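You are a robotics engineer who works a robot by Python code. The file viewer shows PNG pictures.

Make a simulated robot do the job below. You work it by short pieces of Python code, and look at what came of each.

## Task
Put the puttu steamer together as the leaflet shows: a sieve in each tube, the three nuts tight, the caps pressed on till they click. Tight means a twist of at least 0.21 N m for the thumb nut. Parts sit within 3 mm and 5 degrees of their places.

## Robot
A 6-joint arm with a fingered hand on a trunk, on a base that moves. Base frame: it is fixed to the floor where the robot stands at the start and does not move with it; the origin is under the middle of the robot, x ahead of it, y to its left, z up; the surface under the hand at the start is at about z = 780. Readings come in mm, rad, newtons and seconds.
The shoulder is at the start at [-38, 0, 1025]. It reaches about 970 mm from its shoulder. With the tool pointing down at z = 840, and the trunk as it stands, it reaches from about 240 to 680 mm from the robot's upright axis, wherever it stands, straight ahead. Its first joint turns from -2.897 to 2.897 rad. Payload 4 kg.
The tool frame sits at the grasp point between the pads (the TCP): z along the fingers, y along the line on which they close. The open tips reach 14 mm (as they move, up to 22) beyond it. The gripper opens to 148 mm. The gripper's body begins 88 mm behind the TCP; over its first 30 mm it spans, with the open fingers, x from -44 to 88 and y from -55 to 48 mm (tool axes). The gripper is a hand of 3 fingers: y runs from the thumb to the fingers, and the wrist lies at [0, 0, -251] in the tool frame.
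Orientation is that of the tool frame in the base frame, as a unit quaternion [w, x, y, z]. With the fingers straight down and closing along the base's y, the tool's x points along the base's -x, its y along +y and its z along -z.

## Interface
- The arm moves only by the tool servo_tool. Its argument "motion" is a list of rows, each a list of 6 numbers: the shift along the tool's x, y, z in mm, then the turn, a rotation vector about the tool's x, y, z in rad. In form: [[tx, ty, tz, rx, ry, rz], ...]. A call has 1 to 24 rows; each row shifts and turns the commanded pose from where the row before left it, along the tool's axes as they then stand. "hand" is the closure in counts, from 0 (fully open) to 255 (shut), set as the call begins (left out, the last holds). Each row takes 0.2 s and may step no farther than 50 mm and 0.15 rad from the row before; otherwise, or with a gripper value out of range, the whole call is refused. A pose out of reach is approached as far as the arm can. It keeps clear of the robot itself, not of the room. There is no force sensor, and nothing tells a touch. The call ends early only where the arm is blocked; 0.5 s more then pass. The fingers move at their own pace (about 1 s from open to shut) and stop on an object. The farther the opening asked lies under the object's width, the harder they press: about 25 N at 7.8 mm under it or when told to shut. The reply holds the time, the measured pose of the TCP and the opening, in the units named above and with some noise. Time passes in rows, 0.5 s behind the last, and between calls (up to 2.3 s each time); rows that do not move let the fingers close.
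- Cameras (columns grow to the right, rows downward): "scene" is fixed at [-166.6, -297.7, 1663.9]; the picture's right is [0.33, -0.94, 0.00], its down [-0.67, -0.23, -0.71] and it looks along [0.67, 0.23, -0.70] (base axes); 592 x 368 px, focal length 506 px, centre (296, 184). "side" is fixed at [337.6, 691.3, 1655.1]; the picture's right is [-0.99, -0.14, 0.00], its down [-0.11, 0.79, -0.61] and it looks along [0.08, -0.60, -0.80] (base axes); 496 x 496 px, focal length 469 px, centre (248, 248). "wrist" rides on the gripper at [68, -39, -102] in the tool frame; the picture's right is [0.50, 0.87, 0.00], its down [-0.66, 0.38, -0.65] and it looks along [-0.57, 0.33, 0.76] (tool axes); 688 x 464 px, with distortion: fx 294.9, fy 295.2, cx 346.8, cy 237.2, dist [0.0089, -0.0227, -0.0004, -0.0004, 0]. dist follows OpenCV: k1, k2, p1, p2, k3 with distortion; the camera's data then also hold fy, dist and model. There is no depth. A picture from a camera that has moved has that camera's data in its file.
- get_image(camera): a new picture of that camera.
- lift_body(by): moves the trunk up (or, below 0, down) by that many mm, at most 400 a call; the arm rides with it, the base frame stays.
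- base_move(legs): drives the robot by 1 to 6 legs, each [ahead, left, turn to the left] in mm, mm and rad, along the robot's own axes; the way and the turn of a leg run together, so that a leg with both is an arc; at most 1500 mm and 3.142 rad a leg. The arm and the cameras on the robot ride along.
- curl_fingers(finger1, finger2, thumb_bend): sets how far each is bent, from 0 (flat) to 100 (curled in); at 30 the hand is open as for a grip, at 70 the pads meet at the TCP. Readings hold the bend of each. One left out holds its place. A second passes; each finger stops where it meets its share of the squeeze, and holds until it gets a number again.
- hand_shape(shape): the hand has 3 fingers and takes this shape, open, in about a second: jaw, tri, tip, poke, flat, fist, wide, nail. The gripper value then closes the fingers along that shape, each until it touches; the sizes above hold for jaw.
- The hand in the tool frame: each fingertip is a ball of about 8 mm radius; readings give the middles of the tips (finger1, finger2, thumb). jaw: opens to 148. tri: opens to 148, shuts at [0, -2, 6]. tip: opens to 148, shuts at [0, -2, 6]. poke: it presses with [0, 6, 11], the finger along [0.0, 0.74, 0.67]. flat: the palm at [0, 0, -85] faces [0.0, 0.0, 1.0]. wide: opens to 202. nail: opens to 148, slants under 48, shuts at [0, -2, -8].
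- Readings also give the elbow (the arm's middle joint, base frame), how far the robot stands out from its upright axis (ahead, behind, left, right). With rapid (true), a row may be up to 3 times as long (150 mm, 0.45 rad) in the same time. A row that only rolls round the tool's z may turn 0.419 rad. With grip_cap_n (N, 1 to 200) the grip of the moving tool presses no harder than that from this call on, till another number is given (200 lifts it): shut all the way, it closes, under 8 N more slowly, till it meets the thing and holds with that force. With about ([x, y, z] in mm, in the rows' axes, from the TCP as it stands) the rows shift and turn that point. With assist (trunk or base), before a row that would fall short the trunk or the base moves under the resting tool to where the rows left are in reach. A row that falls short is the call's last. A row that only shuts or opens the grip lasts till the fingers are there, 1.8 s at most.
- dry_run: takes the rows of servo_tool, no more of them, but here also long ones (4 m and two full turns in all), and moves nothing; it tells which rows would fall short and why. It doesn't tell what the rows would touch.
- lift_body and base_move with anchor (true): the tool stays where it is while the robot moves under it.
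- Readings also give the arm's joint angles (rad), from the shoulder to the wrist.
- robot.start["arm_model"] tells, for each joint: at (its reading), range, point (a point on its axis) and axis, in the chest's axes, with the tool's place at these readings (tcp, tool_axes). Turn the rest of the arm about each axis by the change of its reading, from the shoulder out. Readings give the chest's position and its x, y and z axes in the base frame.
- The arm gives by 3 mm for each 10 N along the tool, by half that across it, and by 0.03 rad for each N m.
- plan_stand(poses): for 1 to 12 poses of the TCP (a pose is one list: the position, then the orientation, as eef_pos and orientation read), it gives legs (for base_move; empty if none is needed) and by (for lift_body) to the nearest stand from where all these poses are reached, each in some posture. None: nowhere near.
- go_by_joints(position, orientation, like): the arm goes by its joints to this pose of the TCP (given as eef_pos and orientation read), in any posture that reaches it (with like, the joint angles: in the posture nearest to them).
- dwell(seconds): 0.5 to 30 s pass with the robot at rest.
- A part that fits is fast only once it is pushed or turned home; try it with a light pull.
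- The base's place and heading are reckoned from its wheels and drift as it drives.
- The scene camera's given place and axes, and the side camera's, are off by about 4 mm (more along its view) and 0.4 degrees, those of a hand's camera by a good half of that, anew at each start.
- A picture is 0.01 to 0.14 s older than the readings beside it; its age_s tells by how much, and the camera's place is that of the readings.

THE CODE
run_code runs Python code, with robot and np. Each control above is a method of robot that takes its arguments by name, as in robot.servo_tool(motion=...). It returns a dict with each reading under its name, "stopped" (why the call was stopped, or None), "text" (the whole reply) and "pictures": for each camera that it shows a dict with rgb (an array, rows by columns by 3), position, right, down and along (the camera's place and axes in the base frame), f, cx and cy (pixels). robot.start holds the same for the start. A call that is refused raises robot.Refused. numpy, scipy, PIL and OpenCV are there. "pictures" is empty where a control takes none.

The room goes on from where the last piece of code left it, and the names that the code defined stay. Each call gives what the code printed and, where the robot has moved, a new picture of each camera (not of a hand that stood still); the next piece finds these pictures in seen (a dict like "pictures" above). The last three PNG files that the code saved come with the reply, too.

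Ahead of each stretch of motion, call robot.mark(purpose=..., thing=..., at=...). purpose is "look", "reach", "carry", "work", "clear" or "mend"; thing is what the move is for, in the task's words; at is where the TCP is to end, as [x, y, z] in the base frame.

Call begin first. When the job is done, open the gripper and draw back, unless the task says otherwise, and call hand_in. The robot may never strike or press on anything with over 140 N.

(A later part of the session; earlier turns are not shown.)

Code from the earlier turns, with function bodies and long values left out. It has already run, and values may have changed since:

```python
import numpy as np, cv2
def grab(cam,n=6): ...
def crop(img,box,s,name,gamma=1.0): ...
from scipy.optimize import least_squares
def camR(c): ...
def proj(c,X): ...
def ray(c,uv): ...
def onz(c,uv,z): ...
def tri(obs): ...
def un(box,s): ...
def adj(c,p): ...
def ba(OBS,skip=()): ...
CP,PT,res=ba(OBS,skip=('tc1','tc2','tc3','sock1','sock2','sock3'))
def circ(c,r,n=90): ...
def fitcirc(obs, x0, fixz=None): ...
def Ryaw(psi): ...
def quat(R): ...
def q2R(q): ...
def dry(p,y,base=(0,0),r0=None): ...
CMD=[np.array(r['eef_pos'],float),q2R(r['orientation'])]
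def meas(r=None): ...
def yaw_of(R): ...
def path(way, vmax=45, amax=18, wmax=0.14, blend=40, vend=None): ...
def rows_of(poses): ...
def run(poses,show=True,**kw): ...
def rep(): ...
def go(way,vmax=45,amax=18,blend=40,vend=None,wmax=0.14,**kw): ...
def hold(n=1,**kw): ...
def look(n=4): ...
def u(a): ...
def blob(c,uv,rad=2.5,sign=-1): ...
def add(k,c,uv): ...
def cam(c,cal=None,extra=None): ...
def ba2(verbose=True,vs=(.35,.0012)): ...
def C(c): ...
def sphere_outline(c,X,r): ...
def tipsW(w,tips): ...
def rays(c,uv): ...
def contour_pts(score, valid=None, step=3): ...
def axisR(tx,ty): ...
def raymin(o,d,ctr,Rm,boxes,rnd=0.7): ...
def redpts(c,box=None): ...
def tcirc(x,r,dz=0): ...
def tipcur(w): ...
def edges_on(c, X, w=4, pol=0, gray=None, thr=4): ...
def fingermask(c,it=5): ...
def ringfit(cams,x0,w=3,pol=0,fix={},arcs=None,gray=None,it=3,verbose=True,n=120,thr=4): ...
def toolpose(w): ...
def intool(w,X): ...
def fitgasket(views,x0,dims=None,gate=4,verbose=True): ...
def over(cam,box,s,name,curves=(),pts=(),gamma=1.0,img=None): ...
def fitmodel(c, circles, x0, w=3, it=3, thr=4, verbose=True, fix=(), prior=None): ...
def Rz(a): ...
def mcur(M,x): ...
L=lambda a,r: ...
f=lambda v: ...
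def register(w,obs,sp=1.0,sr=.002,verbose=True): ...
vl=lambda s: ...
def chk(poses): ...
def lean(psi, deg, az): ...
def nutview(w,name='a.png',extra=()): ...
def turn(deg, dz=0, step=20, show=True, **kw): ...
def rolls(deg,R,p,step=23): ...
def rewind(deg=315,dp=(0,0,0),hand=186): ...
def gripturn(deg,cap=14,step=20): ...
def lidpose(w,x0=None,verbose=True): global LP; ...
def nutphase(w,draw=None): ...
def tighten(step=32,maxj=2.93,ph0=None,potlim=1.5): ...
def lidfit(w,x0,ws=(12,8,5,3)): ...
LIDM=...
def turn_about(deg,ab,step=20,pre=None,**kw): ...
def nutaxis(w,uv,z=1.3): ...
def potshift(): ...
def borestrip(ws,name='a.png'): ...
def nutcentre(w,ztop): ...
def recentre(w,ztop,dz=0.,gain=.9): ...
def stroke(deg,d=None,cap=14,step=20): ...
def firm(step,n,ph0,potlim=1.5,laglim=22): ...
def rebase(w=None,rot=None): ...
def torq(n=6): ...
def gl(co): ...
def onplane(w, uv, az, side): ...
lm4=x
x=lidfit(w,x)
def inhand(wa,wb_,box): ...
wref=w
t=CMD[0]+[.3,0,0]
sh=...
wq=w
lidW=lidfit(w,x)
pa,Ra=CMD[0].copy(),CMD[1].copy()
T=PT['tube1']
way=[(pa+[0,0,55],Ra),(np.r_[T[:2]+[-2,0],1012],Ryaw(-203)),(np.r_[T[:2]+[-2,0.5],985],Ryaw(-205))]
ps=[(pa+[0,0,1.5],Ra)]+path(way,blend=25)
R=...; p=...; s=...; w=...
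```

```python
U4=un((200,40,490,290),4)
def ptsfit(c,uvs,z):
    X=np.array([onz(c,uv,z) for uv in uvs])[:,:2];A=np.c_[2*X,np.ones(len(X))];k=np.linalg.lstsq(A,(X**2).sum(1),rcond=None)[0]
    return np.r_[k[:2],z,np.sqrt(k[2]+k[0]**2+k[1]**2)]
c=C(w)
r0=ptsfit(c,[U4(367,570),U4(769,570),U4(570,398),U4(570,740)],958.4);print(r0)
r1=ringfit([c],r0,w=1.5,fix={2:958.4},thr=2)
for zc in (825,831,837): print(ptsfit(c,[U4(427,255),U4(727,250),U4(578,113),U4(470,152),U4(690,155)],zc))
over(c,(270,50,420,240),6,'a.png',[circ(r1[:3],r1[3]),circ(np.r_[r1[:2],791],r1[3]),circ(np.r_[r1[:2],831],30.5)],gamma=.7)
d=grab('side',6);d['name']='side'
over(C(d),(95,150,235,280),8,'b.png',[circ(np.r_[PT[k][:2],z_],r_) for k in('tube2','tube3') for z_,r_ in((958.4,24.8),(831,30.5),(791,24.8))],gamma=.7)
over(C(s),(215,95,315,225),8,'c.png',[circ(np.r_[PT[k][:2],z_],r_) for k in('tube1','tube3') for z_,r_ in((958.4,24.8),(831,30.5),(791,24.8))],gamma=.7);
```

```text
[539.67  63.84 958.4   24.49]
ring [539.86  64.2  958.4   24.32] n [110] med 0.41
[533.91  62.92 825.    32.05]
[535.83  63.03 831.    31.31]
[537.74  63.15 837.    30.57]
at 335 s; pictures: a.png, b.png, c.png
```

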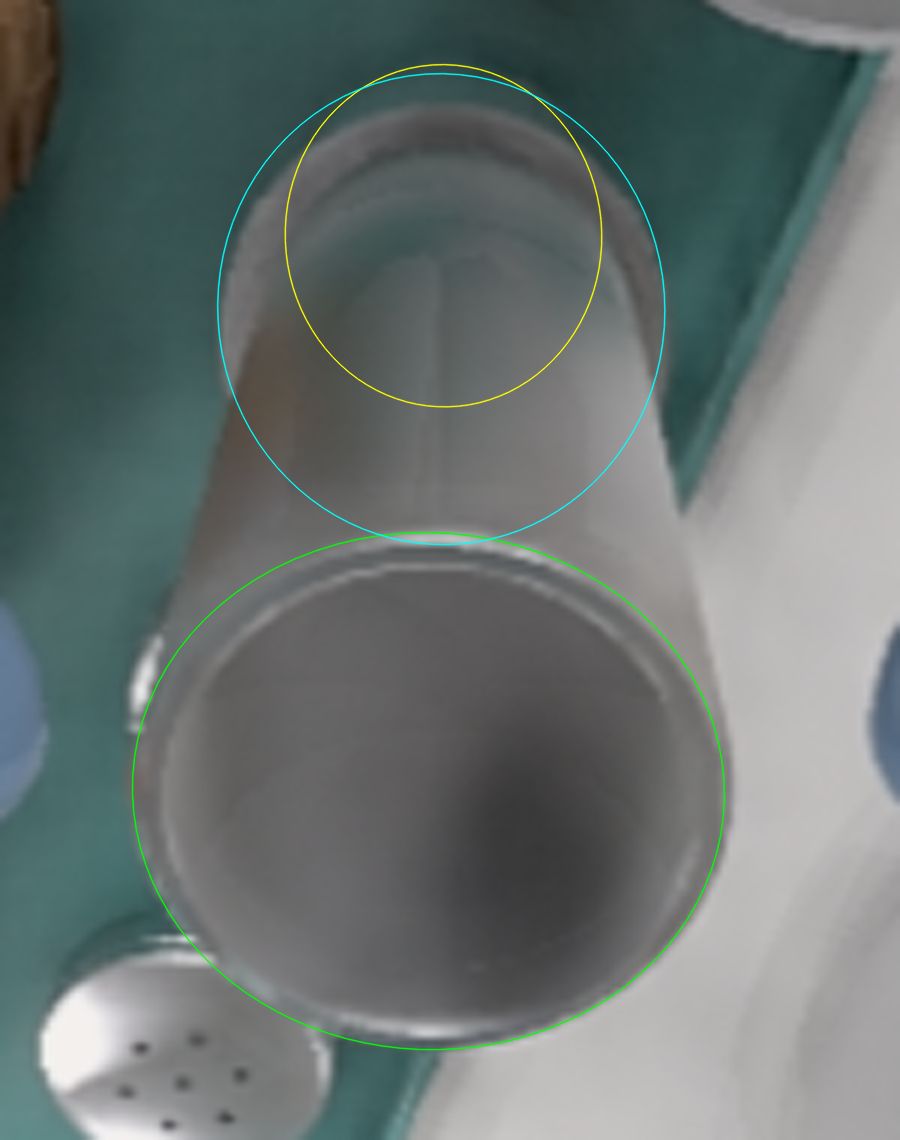

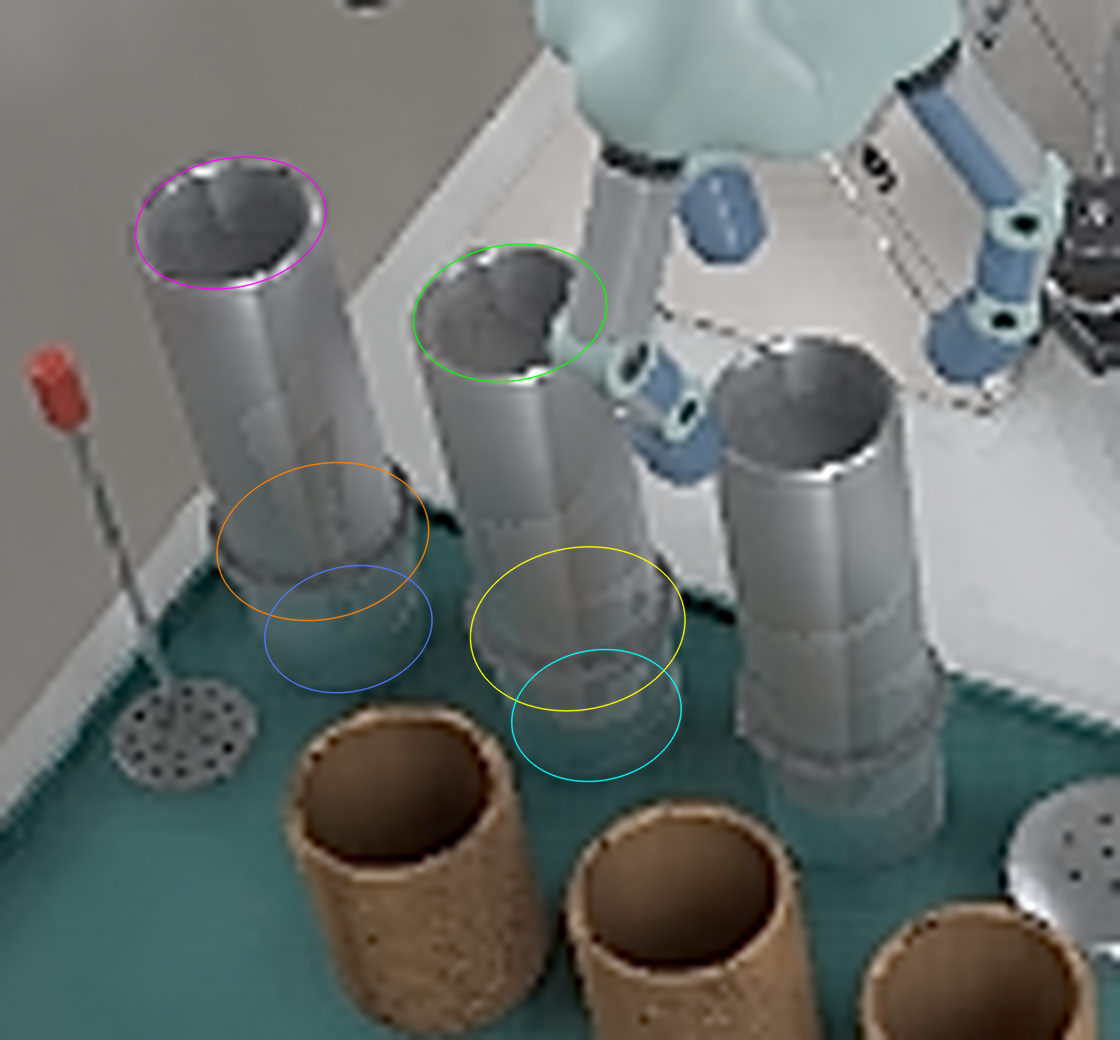

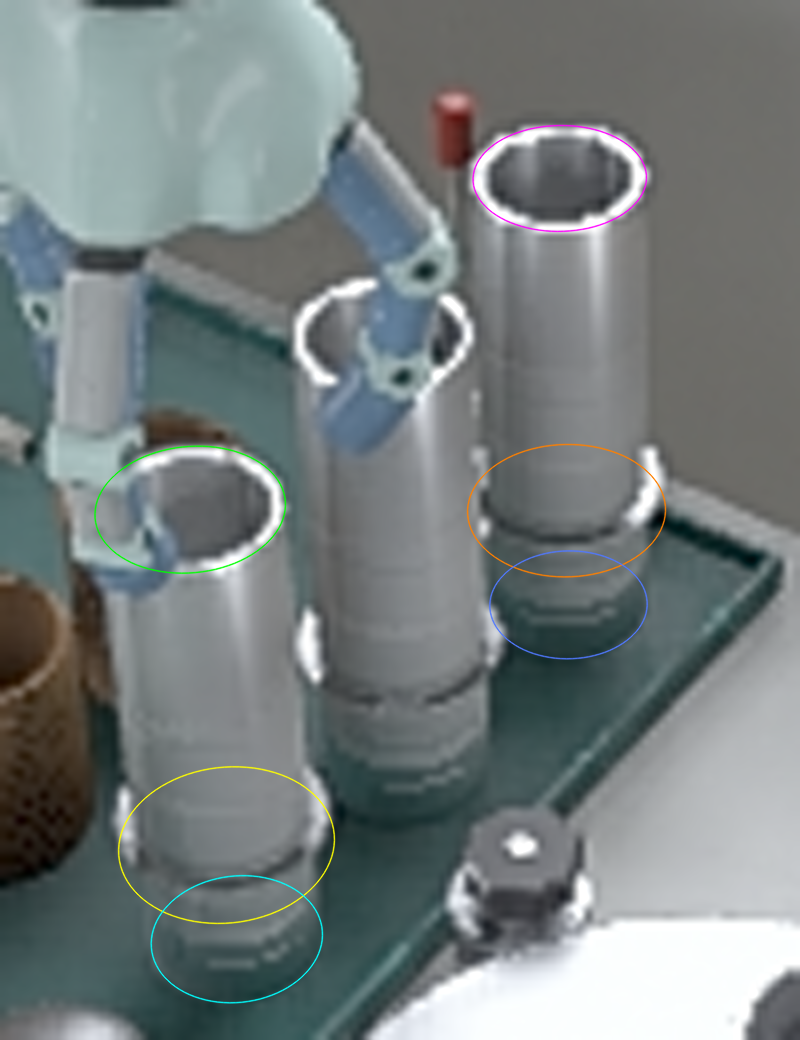

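```python
p,R=toolpose(w)
t=CMD[0]+np.r_[r1[:2]-p[:2],0];t[2]=949.5
go([(t+[0,0,20],None),(t,None)],vmax=18,amax=9,blend=8)
hold(1,hand=255,grip_cap_n=16)
w0=look(4)
robot.mark(purpose='carry',thing='first tube',at=[345,-168,1066])
go([(t+[0,0,25],None)],vmax=12,amax=8,vend=10)
w=look(4)
def tcirc(w,lst,o=(0,0)):
    p,R=toolpose(w);return [p+circ([o[0],o[1],z_],r_)@R.T for z_,r_ in lst]
for ww,nm in((w0,'a.png'),(w,'b.png')):
    over(C(ww),(260,60,430,300),4.5,nm,tcirc(ww,[(-9.5,24.4),(105,29.7),(158,24.4)]),gamma=.7);print(toolpose(ww)[0])
```

```text
t 336.7 pos [537.8  64.2 947.2] err [ 2.49 -1.47 -2.3 ] rot err deg [ 0.14  0.09 -0.29] yaw 154.7 w 64.6 tips [[34.2, 19.7, 6.5], [-34.2, 19.8, 6.4], [1.0, -41.3, 5.7]] j [-0.033, 0.487, 0.0, 1.773, -0.005, 0.763, 2.051]
t 338.2 pos [537.5  64.  947.1] err [ 2.19 -1.67 -2.4 ] rot err deg [ 0.14  0.09 -0.29] yaw 154.7 w 43.9 tips [[26.8, 14.9, 6.3], [-24.6, 14.9, 6.0], [0.5, -29.2, 5.0]] j [-0.033, 0.487, 0.0, 1.775, -0.005, 0.761, 2.051]
t 339.3 pos [537.   65.3 974. ] err [ 1.69 -0.37 -0.5 ] rot err deg [ 0.    0.   -0.29] yaw 154.7 w 43.9 tips [[26.8, 14.9, 6.3], [-25.0, 14.8, 6.3], [0.5, -29.2, 5.0]] j [-0.035, 0.445, 0.0, 1.761, -0.005, 0.817, 2.053]
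[539.6   62.75 947.78]
[538.58  65.69 972.36]
at 339 s; pictures: scene, wrist, side, a.png, b.png
```

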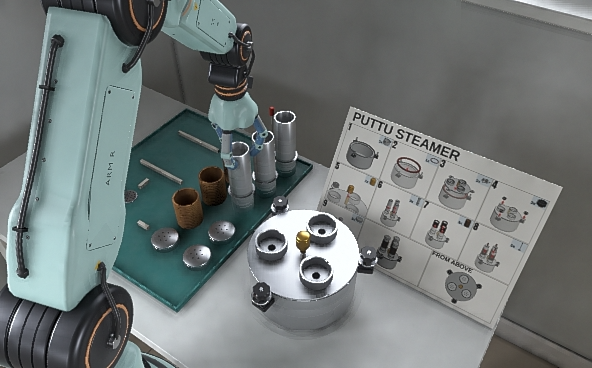

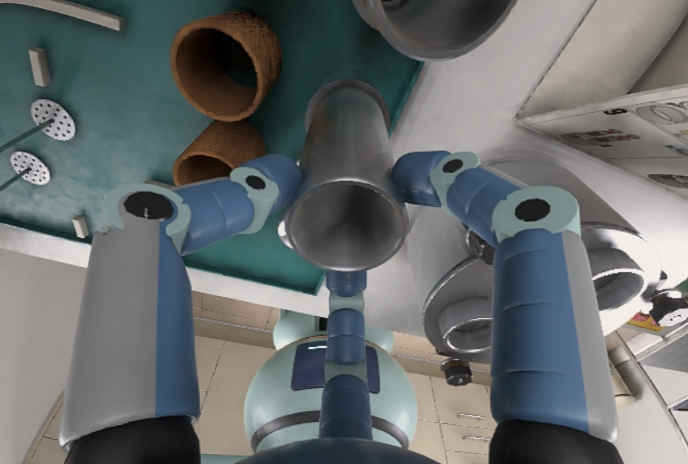

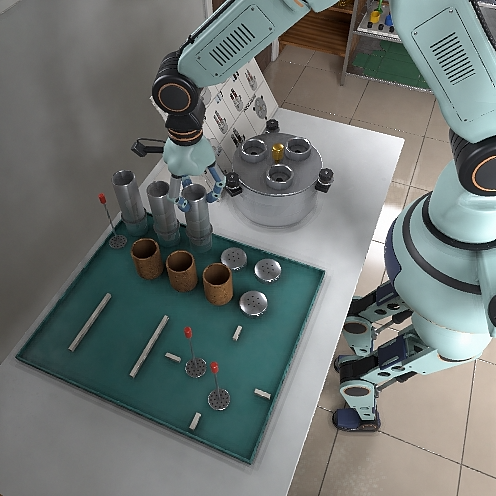

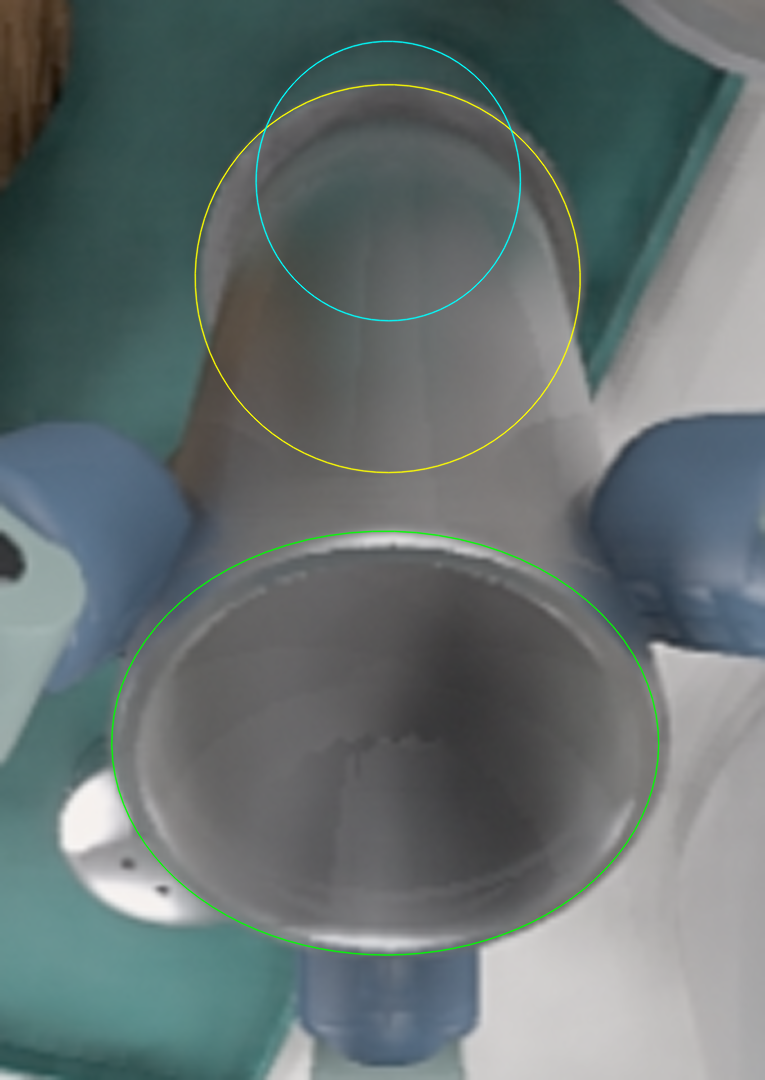

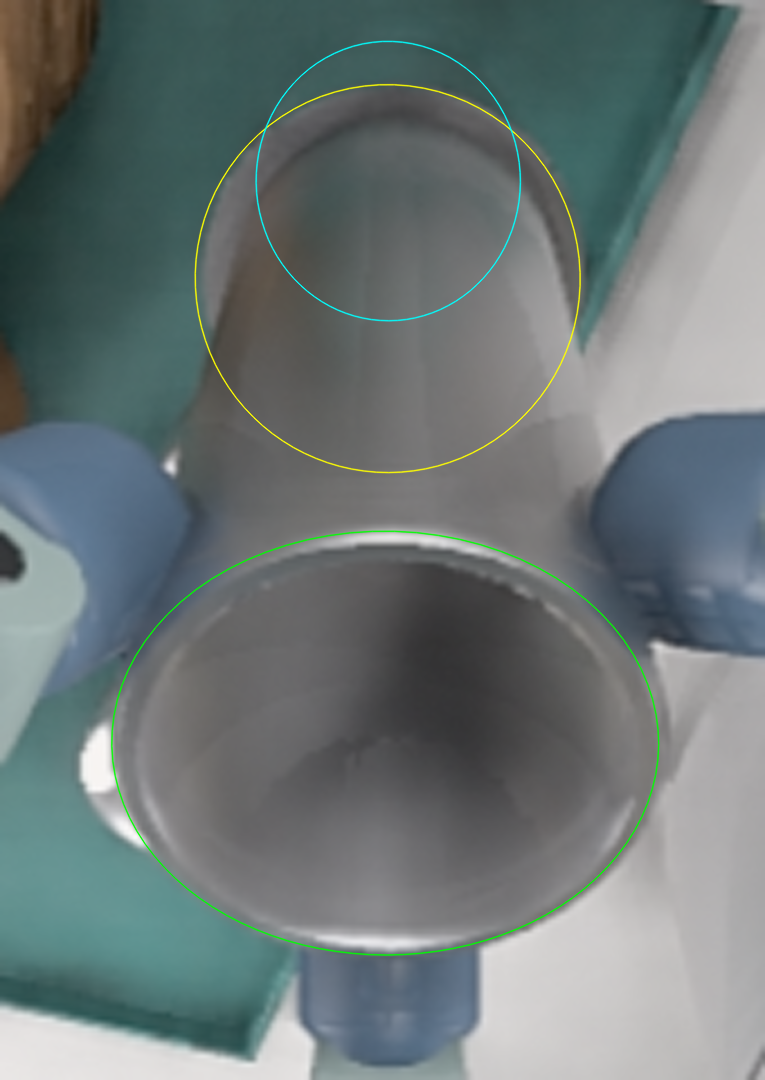

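```python
def sock(x,a):return x[0]+x[1]@L(a,60)
SB=sock(lidW,180);print(SB,sock(lidW,300),sock(lidW,60))
pa=CMD[0].copy()
way=[(np.r_[pa[:2],1128],None),(np.r_[SB[:2]+[-3.5,1.5],1134],Ryaw(-200)),(np.r_[SB[:2]+[-3.5,1.5],1099],Ryaw(-200))]
ps=path(way,blend=30,vmax=42,amax=14);print(len(ps))
if chk(ps):
    run(ps)
    w=look(5);p,R=toolpose(w);x=lidfit(w,lidW,ws=(6,4,3));print(p,sock(x,180)-p)
    over(C(w),(180,0,520,200),4,'a.png',[x[0]+circ(c_,r_,n_)@x[1].T for c_,r_,n_,_,_ in LIDM],gamma=.7)
    over(C(w),(280,40,420,180),7,'b.png',tcirc(w,[(-9.5,24.4),(105,29.7),(158,24.4)]),gamma=.7)
```

```text
[ 346.22 -169.05  907.67] [ 448.1  -148.57  907.82] [379.42 -70.57 907.3 ]
15
every row is in reach
t 342.7 pos [ 343.5 -167.3 1097.9] err [ 0.78  0.25 -1.1 ] rot err deg [ 0.    0.   -0.17] yaw 159.8 w 44.0 tips [[25.8, 15.0, 6.4], [-25.0, 14.8, 6.3], [0.5, -29.2, 5.0]] j [0.637, -0.007, 0.0, 2.063, 0.086, 0.991, 1.244]
fit [ 391.29 -128.25  906.66] tilt [-0.38  0.82] yaw 41.31 n 238 med 0.29
   lugs z [904.8, 908.0, 907.1] tool z 1097.5 yaw 160
[ 345.61 -166.57 1097.46] [   0.61   -1.29 -189.89]
at 343 s; pictures: scene, wrist, side, a.png, b.png
```

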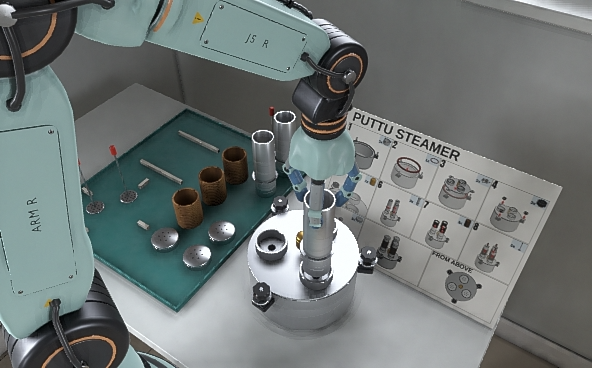

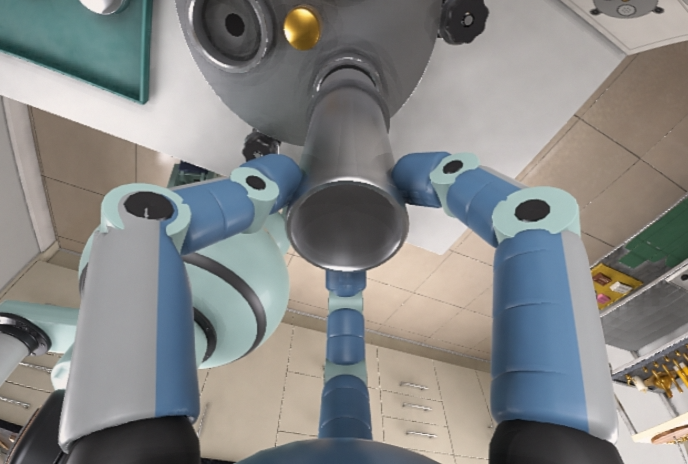

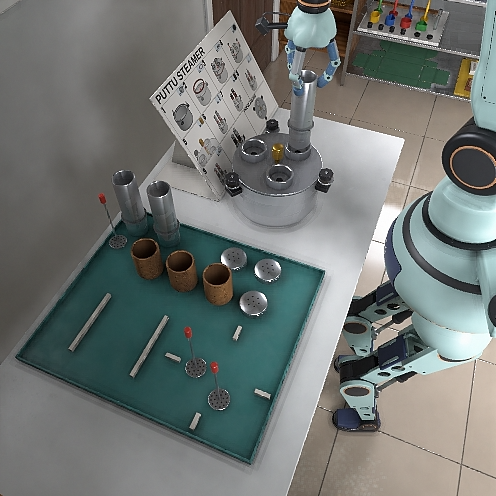

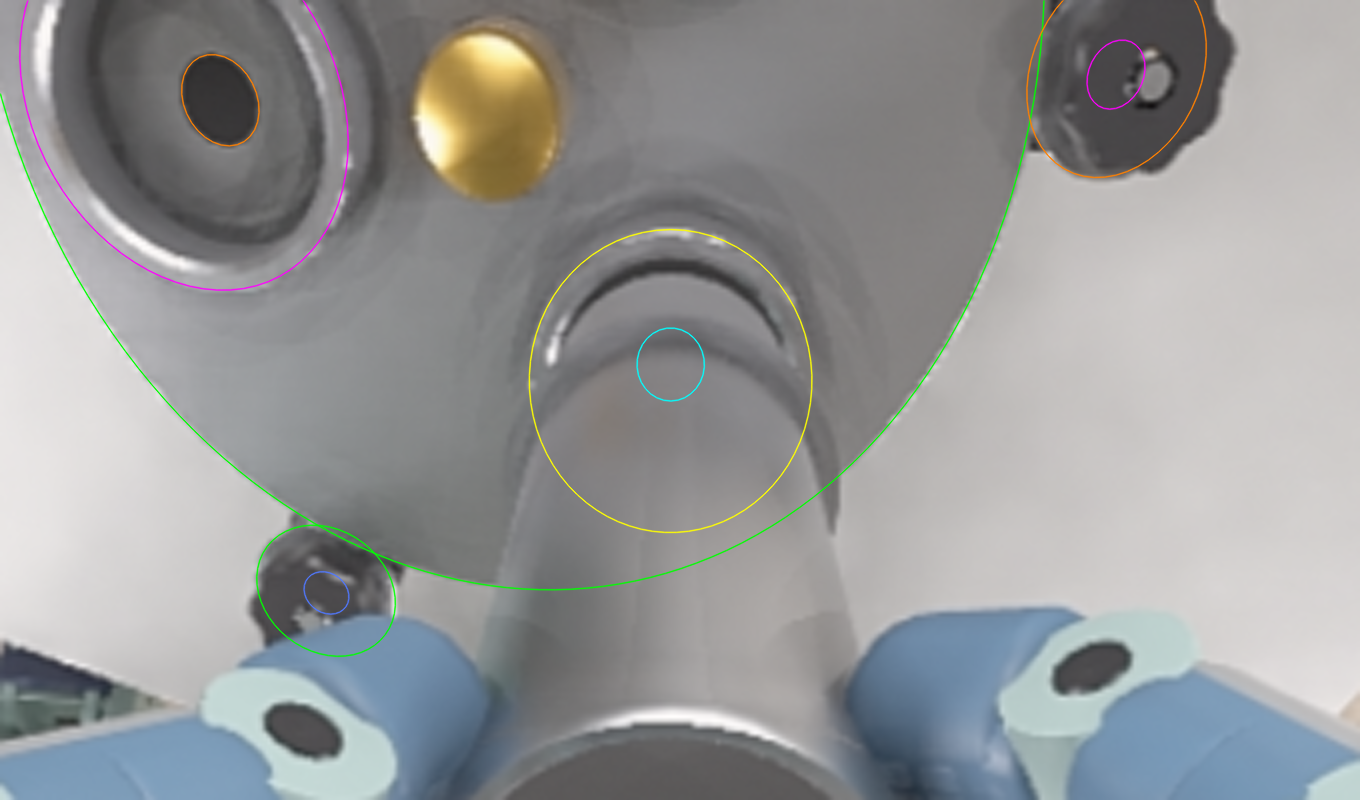

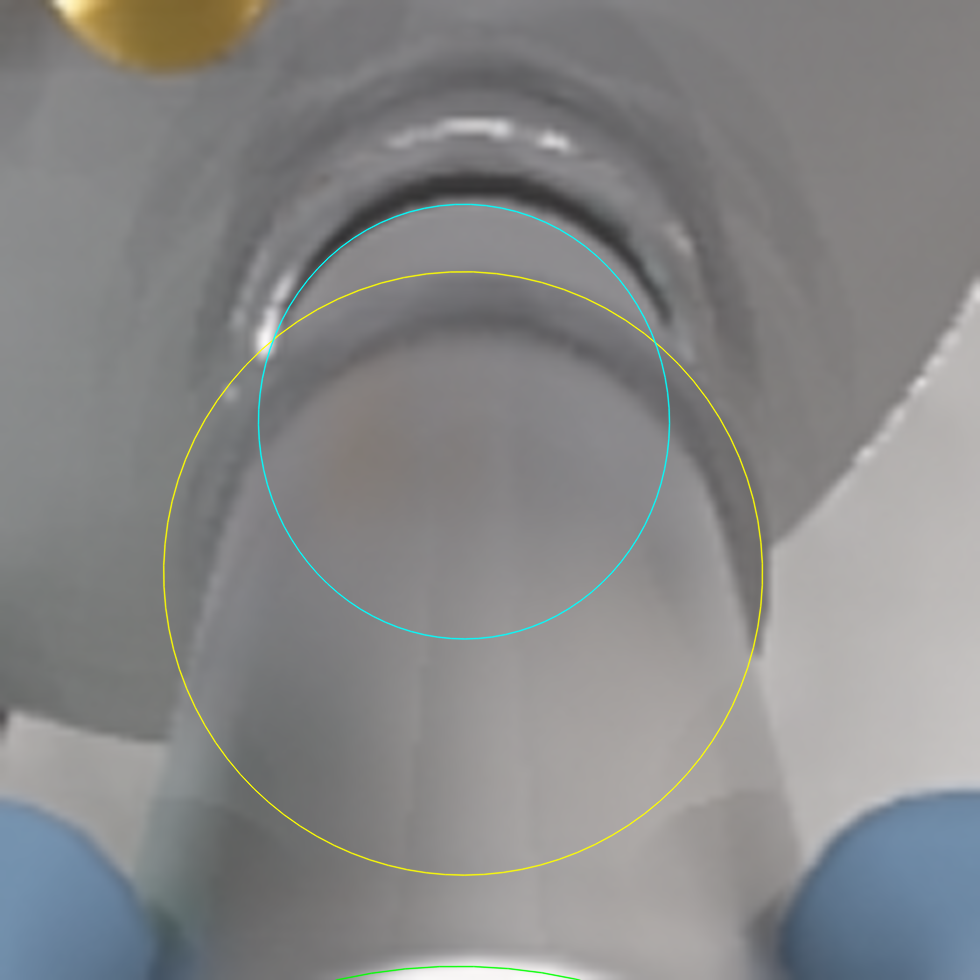

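```python
LIDM2=[LIDM[0]]+[m for m in LIDM if m[1] in(30.2,7.7)]
def lidfit2(w,x0,ws=(6,4,3,2),model=None):
    x=(x0[0],Rz(np.degrees(np.arctan2(x0[1][1,0],x0[1][0,0]))))
    for ww in ws:x=fitmodel(C(w),model or LIDM2,x,w=ww,it=2,fix=(3,4),verbose=(ww==ws[-1]))
    return x
def arcfit(w,zt,r,o0=(0,0),half=55,wd=2.5,pol=0,thr=3,freeR=False):
    # near arc of a circle about the tool axis, seen from the wrist camera
    p,R=toolpose(w);c=C(w);o=np.array(o0,float);a=np.radians(np.linspace(-30-half,-30+half,45))
    for k in range(3):
        X=p+np.c_[o[0]+r*np.cos(a),o[1]+r*np.sin(a),0*a+zt]@R.T
        uv,ok=edges_on(c,X,wd if k==0 else 1.5,pol,None,thr)
        D=rays(c,uv[ok])@R;O=(c['position']-p)@R;Y=(O+D*((zt-O[2])/D[:,2])[:,None])[:,:2]
        if freeR:
            q=least_squares(lambda v:np.linalg.norm(Y-v[:2],axis=1)-v[2],np.r_[o,r],loss='cauchy',f_scale=.25);o=q.x[:2];r=q.x[2]
        else:
            q=least_squares(lambda v:np.linalg.norm(Y-v,axis=1)-r,o,loss='cauchy',f_scale=.25);o=q.x
    print('arc',o,'r %.2f n'%r,ok.sum(),'med %.2f'%np.median(np.abs(q.fun)));return o
x=lidfit2(w,lidW);p,R=toolpose(w)
So=intool(w,sock(x,180)+[0,0,22]);print('socket in tool',So)
ob=arcfit(w,157.5,24.5,(1,.5),pol=0,wd=1.6);arcfit(w,157.5,24.5,(1,.5),pol=0,wd=1.6,freeR=True)
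oc=arcfit(w,104.5,29.7,(.5,.5),half=100,wd=1.6)
over(C(w),(300,45,395,125),11,'b.png',tcirc(w,[(157.5,24.5)],ob)+[circ(sock(x,180)+[0,0,22],r_) for r_ in(30.2,25.3)],gamma=.7);
```

```text
fit [ 391.6  -128.41  907.43] tilt [-0.  0.] yaw 41.44 n 186 med 0.32
socket in tool [  1.14   1.14 168.03]
arc [1.13 0.83] r 24.50 n 45 med 0.07
arc [0.91 0.97] r 24.72 n 45 med 0.07
arc [0.47 0.78] r 29.70 n 41 med 0.24
at 343 s; pictures: b.png
```

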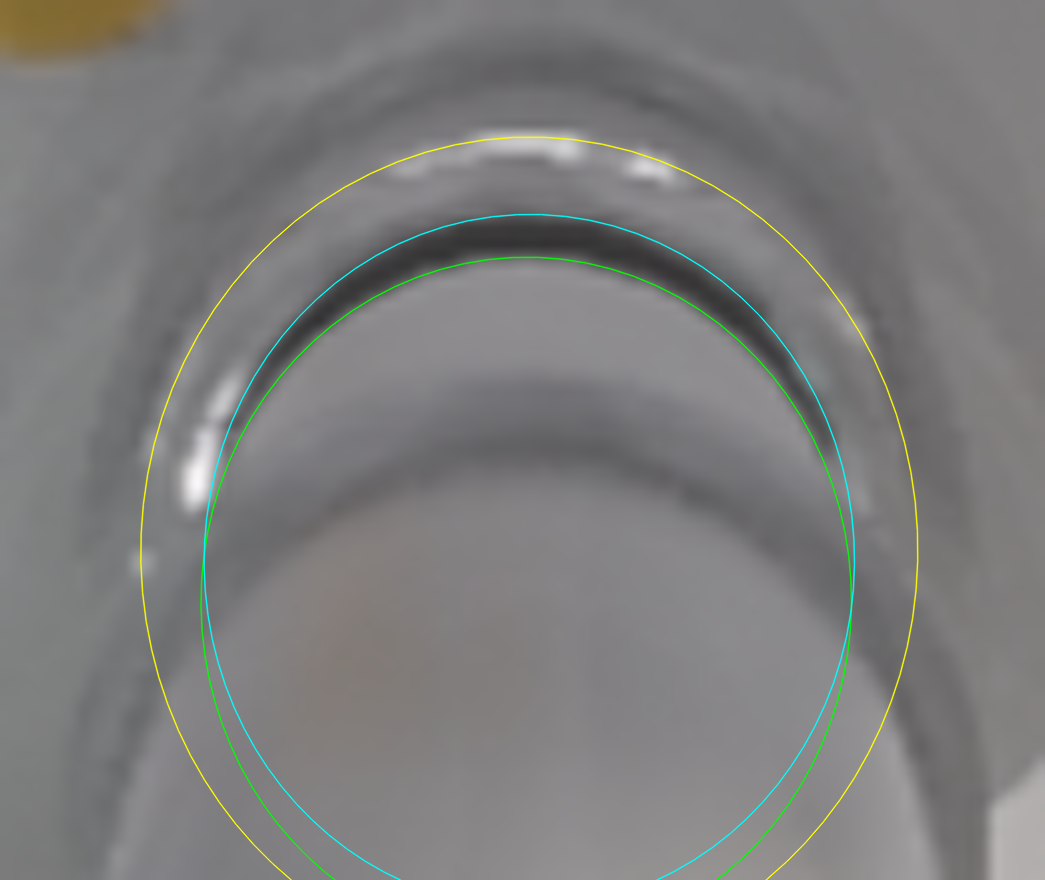

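```python
wref=w;t=CMD[0]+R@np.r_[So[:2]-ob,0];t[2]=CMD[0][2];RIM=(285,175,410,275)
run([(t+[0,0,-z_],CMD[1]) for z_ in (3,7,10.5,13.5,16.5)])
w=look(3);sh=inhand(wref,w,RIM);x=lidfit2(w,x);print(sh,intool(w,sock(x,180)))
if np.abs(sh).max()<1.5 and meas()[0][2]-CMD[0][2]<1:
    run([(t+[0,0,-z_],CMD[1]) for z_ in (21,26,30,33,35)])
    w=look(3);sh=inhand(wref,w,RIM);x=lidfit2(w,x);print(sh,intool(w,sock(x,180)))
over(C(w),(280,40,420,280),4.5,'b.png',tcirc(w,[(-9.5,24.4),(105,29.7)])+[circ(sock(x,180)+[0,0,22],30.2)],gamma=.7);
```

```text
t 344.1 pos [ 344.4 -168.  1080. ] err [ 1.78 -0.17 -2.5 ] rot err deg [-0.02 -0.11 -0.17] yaw 159.8 w 44.0 tips [[25.8, 15.0, 6.4], [-25.0, 14.8, 6.3], [0.5, -29.2, 5.0]] j [0.637, 0.017, 0.0, 2.087, 0.089, 0.941, 1.239]
fit [ 390.94 -128.78  906.66] tilt [-0.  0.] yaw 41.41 n 192 med 0.33
[ 0.09 -0.04] [  0.04  -0.19 173.25]
t 345.4 pos [ 343.5 -169.3 1064.8] err [ 0.88 -1.47  0.8 ] rot err deg [-0.02 -0.11 -0.17] yaw 159.8 w 44.2 tips [[25.1, 15.8, 5.3], [-25.0, 14.8, 6.3], [0.5, -29.2, 5.0]] j [0.635, 0.04, 0.0, 2.108, 0.091, 0.895, 1.237]
fit [ 390.93 -129.67  906.96] tilt [-0.  0.] yaw 41.64 n 171 med 0.29
[0.   1.49] [  0.7   -0.19 158.59]
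at 345 s; pictures: scene, wrist, side, b.png
```

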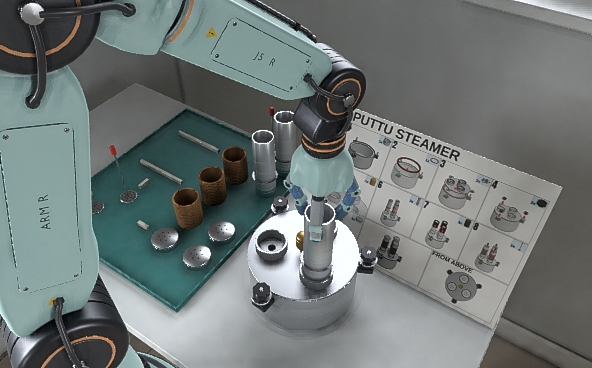

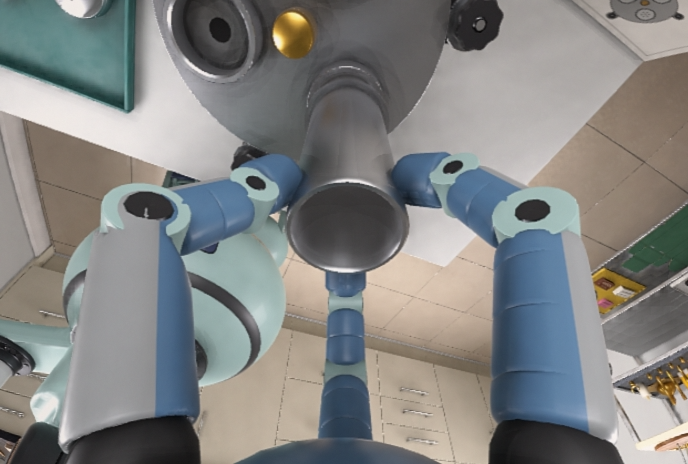

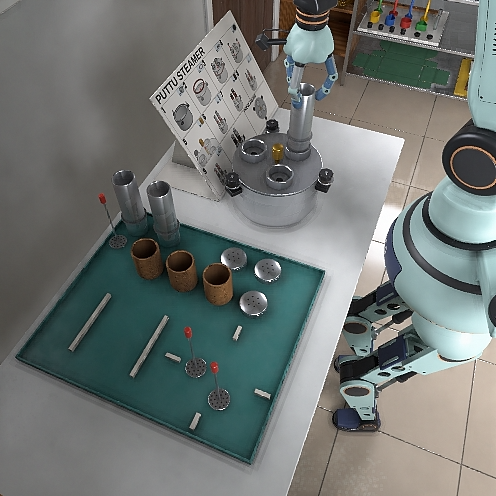

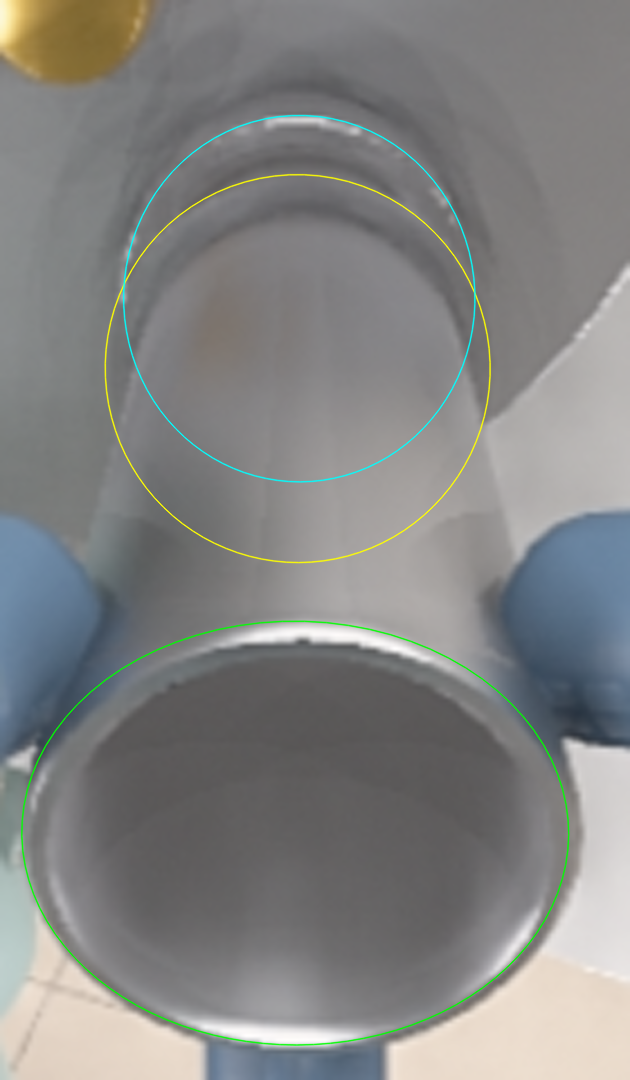

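```python
pa,Ra=CMD[0].copy(),CMD[1].copy();T=PT['tube2']
way=[(pa+[0,0,48],Ra),(np.r_[470,-60,1105],Ryaw(-202)),(np.r_[T[:2]+[-2,2],1025],Ryaw(-205)),(np.r_[T[:2]+[-2,2],986],Ryaw(-205))]
ps=[(pa+[0,0,1.5],Ra)]+path(way,blend=22);print(len(ps))
def hovertube(T):
    w=look(4);c=C(w);p,R=toolpose(w)
    r=ringfit([c],np.r_[T[:2]+[1.5,.5],958.4,24.4],w=5,fix={2:958.4,3:24.4},thr=2,verbose=False)
    r=ringfit([c],r,w=1.5,fix={2:958.4},thr=2);print('off',r[:3]-p)
    over(c,(270,50,420,240),5,'a.png',[circ(r[:3],r[3]),circ(np.r_[r[:2],843.5],29.7)],gamma=.7);return w,r
if chk(ps):
    robot.mark(purpose='reach',thing='second tube',at=[621,41,949])
    run(ps,hand=143)
    w,r1=hovertube(T)
    s=grab('scene',6);s['name']='scene';d=grab('side',6);d['name']='side'
    x=lm4
    for ww in (3,2): x=fitmodel([C(s),C(d)],LIDM2,x,w=ww,it=2,fix=(3,4),verbose=(ww==2))
    sb=sock(x,180);rr=ringfit([C(s),C(d)],np.r_[sb[:2],sb[2]+167.4,24.4],w=2,fix={3:24.4});print(rr[:3]-sb)
    over(C(s),(270,180,370,310),7,'b.png',[circ(sb+[0,0,z_],r_) for z_,r_ in((167.4,24.4),(52.5,29.7),(22,30.2))])
```

```text
14
every row is in reach
t 348.6 pos [620.7  41.3 984. ] err [ 2.03 -1.98 -2.  ] rot err deg [ 0.02  0.11 -0.07] yaw 154.9 w 65.4 tips [[34.5, 20.5, 6.1], [-35.2, 20.0, 6.9], [-0.7, -40.4, 6.5]] j [0.01, 0.625, 0.0, 1.384, 0.003, 1.014, 1.998]
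ring [621.05  41.5  958.4   24.24] n [116] med 0.48
off [ -2.49   0.09 -26.04]
fit [ 388.79 -128.94  908.47] tilt [ 0.22 -0.01] yaw 42.34 n 832 med 0.54
ring [ 345.49 -170.67 1078.4    24.4 ] n [108, 119] med 0.49
[  1.06  -1.32 170.09]
at 349 s; pictures: scene, wrist, side, a.png, b.png
```

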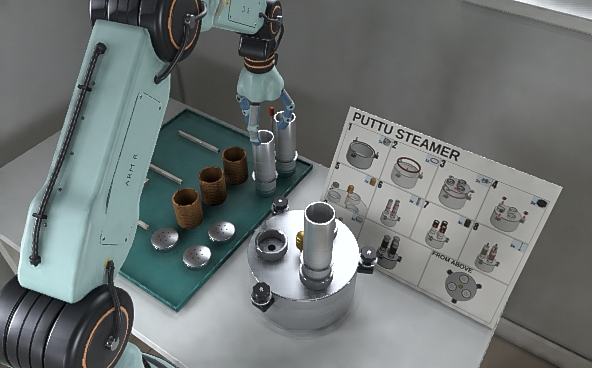

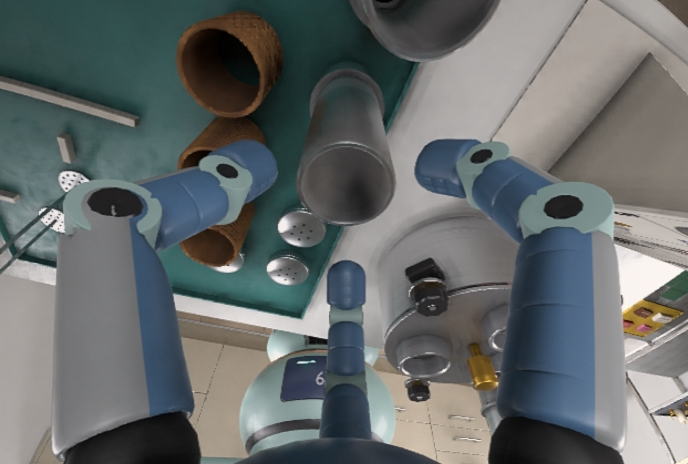

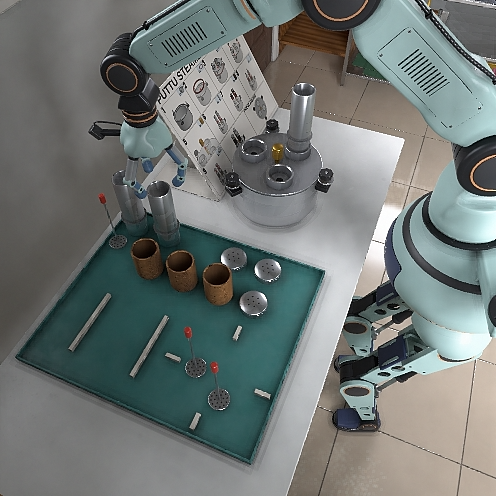

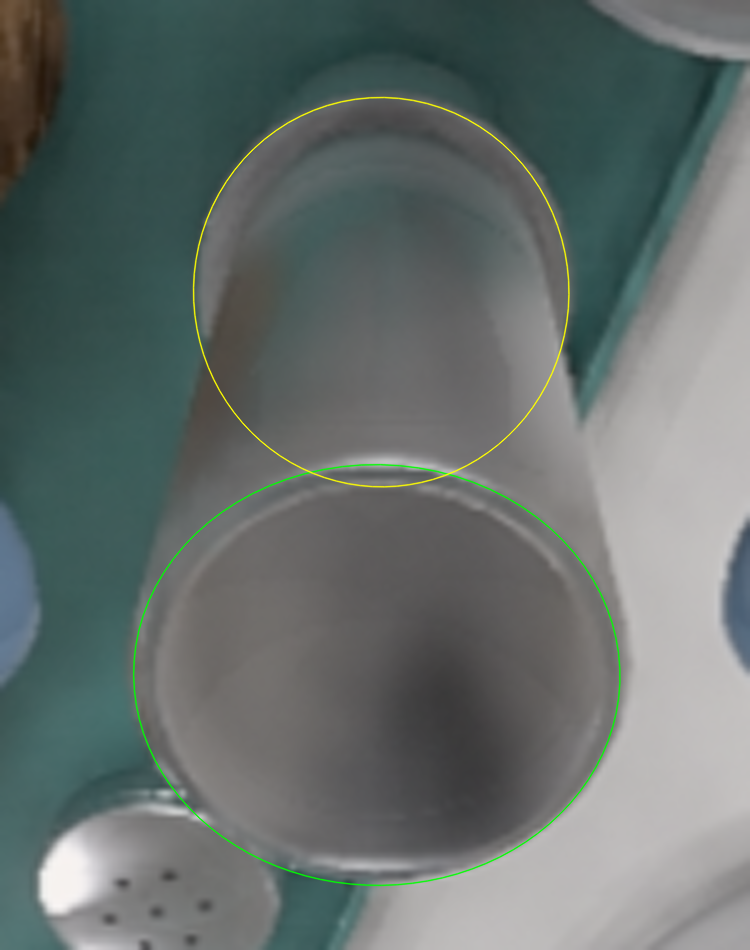

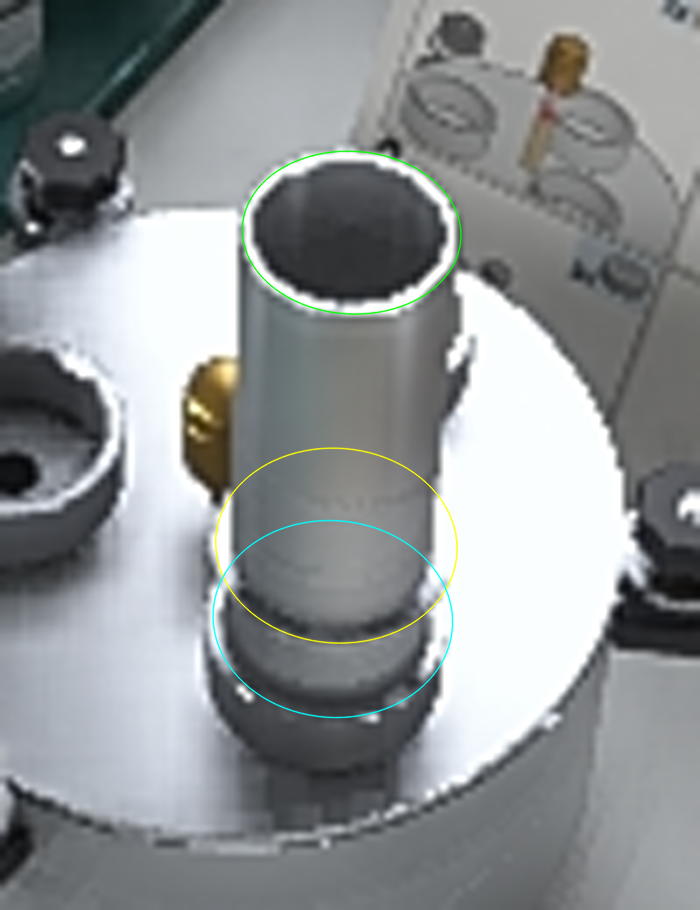

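```python
def picktube(w,r1,thing,at):
    p,R=toolpose(w)
    t=CMD[0]+np.r_[r1[:2]-p[:2],0];t[2]=949.8
    go([(t+[0,0,20],None),(t,None)],vmax=18,amax=9,blend=8)
    hold(1,hand=255,grip_cap_n=16)
    w0=look(4)
    robot.mark(purpose='carry',thing=thing,at=at)
    go([(t+[0,0,25],None)],vmax=12,amax=8,vend=10)
    w=look(4)
    print(toolpose(w0)[0],inhand(w0,w,RIM));arcfit(w,104.5,29.7,(.5,.5),half=100,wd=2.5)
    over(C(w),(260,60,430,300),4.5,'a.png',tcirc(w,[(-9.5,24.4),(105,29.7),(158,24.4)]),gamma=.7);return w0,w
w0,w=picktube(w,r1,'second tube',[448,-148,1066])
```

```text
t 349.7 pos [618.5  41.5 948.6] err [ 2.31 -1.87 -1.2 ] rot err deg [ 0.02  0.11 -0.07] yaw 154.9 w 65.4 tips [[34.5, 20.5, 6.1], [-35.2, 20.0, 6.9], [-0.7, -40.4, 6.5]] j [0.01, 0.665, 0.0, 1.422, 0.003, 0.935, 1.998]
t 351.3 pos [618.5  41.5 948.2] err [ 2.31 -1.87 -1.6 ] rot err deg [ 0.02  0.11 -0.07] yaw 154.9 w 45.9 tips [[26.6, 14.5, 4.6], [-23.6, 14.2, 4.5], [0.1, -29.9, 4.5]] j [0.01, 0.665, 0.0, 1.422, 0.003, 0.935, 1.998]
t 352.4 pos [619.1  41.7 973.2] err [ 2.91 -1.67 -1.6 ] rot err deg [ 0.02  0.11 -0.07] yaw 154.9 w 45.9 tips [[26.6, 14.5, 4.6], [-23.6, 14.2, 4.5], [0.1, -29.9, 4.5]] j [0.01, 0.63, 0.0, 1.41, 0.003, 0.984, 2.0]
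[620.61  41.4  948.56] [0.39 0.1 ]
arc [1.5  1.04] r 29.70 n 43 med 0.19
at 352 s; pictures: scene, wrist, side, a.png
```

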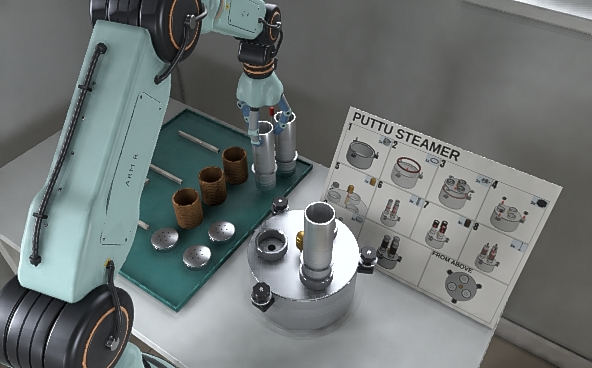

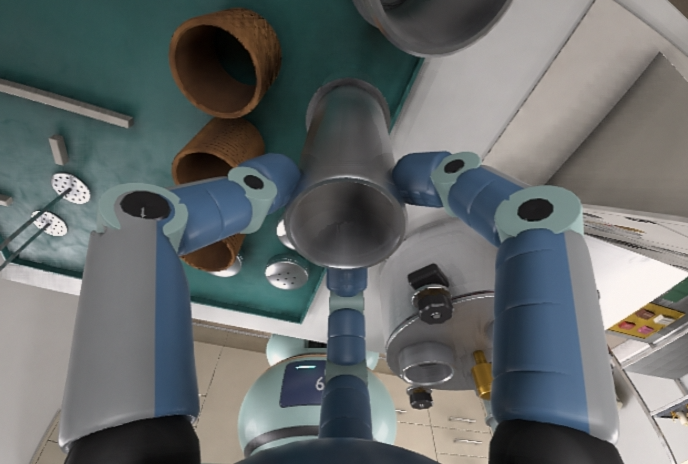

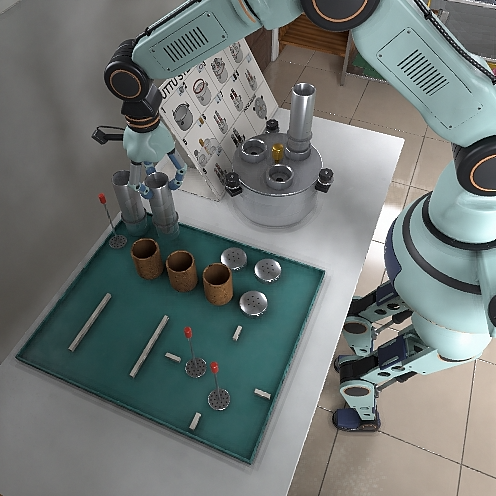

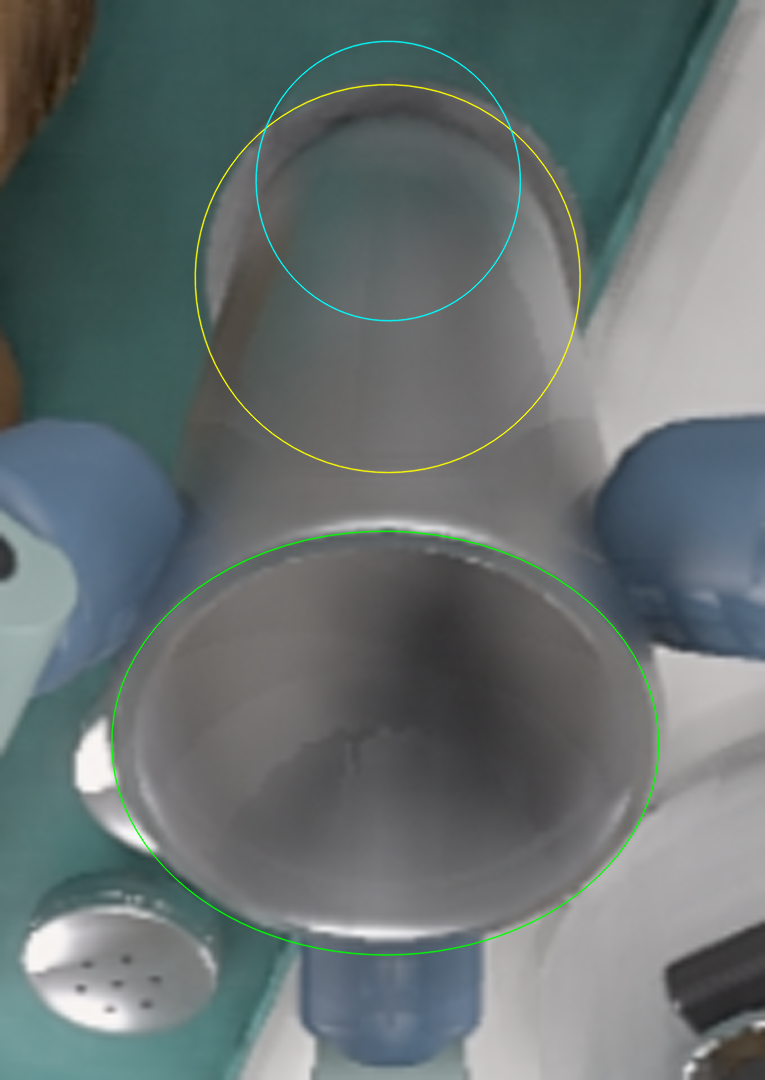

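```python
def hoversock(a,zb,x0):
    w=look(5);p,R=toolpose(w);x=lidfit2(w,x0)
    So=intool(w,sock(x,a)+[0,0,22]);print('socket in tool',So)
    oc=arcfit(w,zb-53,29.7,(1,.8),half=100,wd=2.)
    ob=arcfit(w,zb,24.5,oc*1.45,pol=0,wd=1.6)
    over(C(w),(120,0,580,200),3,'a.png',[x[0]+circ(c_,r_,n_)@x[1].T for c_,r_,n_,_,_ in LIDM2],gamma=.7)
    over(C(w),(300,45,395,125),10,'b.png',tcirc(w,[(zb,24.5)],ob)+[circ(sock(x,a)+[0,0,22],r_) for r_ in(30.2,25.3)],gamma=.7)
    return w,x,So,ob
SC=sock(lidW,300);pa=CMD[0].copy()
way=[(np.r_[pa[:2]+[-8,0],1124],None),(np.r_[SC[:2]+[-4,1.5],1132],Ryaw(-190)),(np.r_[SC[:2]+[-4,1.5],1099.5],Ryaw(-190))]
ps=path(way,blend=30,vmax=42,amax=14);print(len(ps))
if chk(ps):
    run(ps);w,x,So,ob=hoversock(300,158.5,lidW)
```

```text
13
every row is in reach
t 355.5 pos [ 445.7 -147.4 1097.4] err [ 1.6  -0.33 -2.1 ] rot err deg [0.01 0.11 0.13] yaw 170.1 w 45.9 tips [[24.8, 14.9, 5.0], [-25.2, 13.9, 4.6], [0.1, -29.9, 4.5]] j [0.461, 0.175, 0.0, 1.801, 0.061, 1.059, 1.257]
fit [ 392.44 -130.17  908.83] tilt [-0.  0.] yaw 41.74 n 244 med 0.32
socket in tool [  1.96   1.02 167.7 ]
arc [1.24 0.89] r 29.70 n 24 med 0.21
arc [2.04 1.32] r 24.50 n 45 med 0.07
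at 355 s; pictures: scene, wrist, side, a.png, b.png
```

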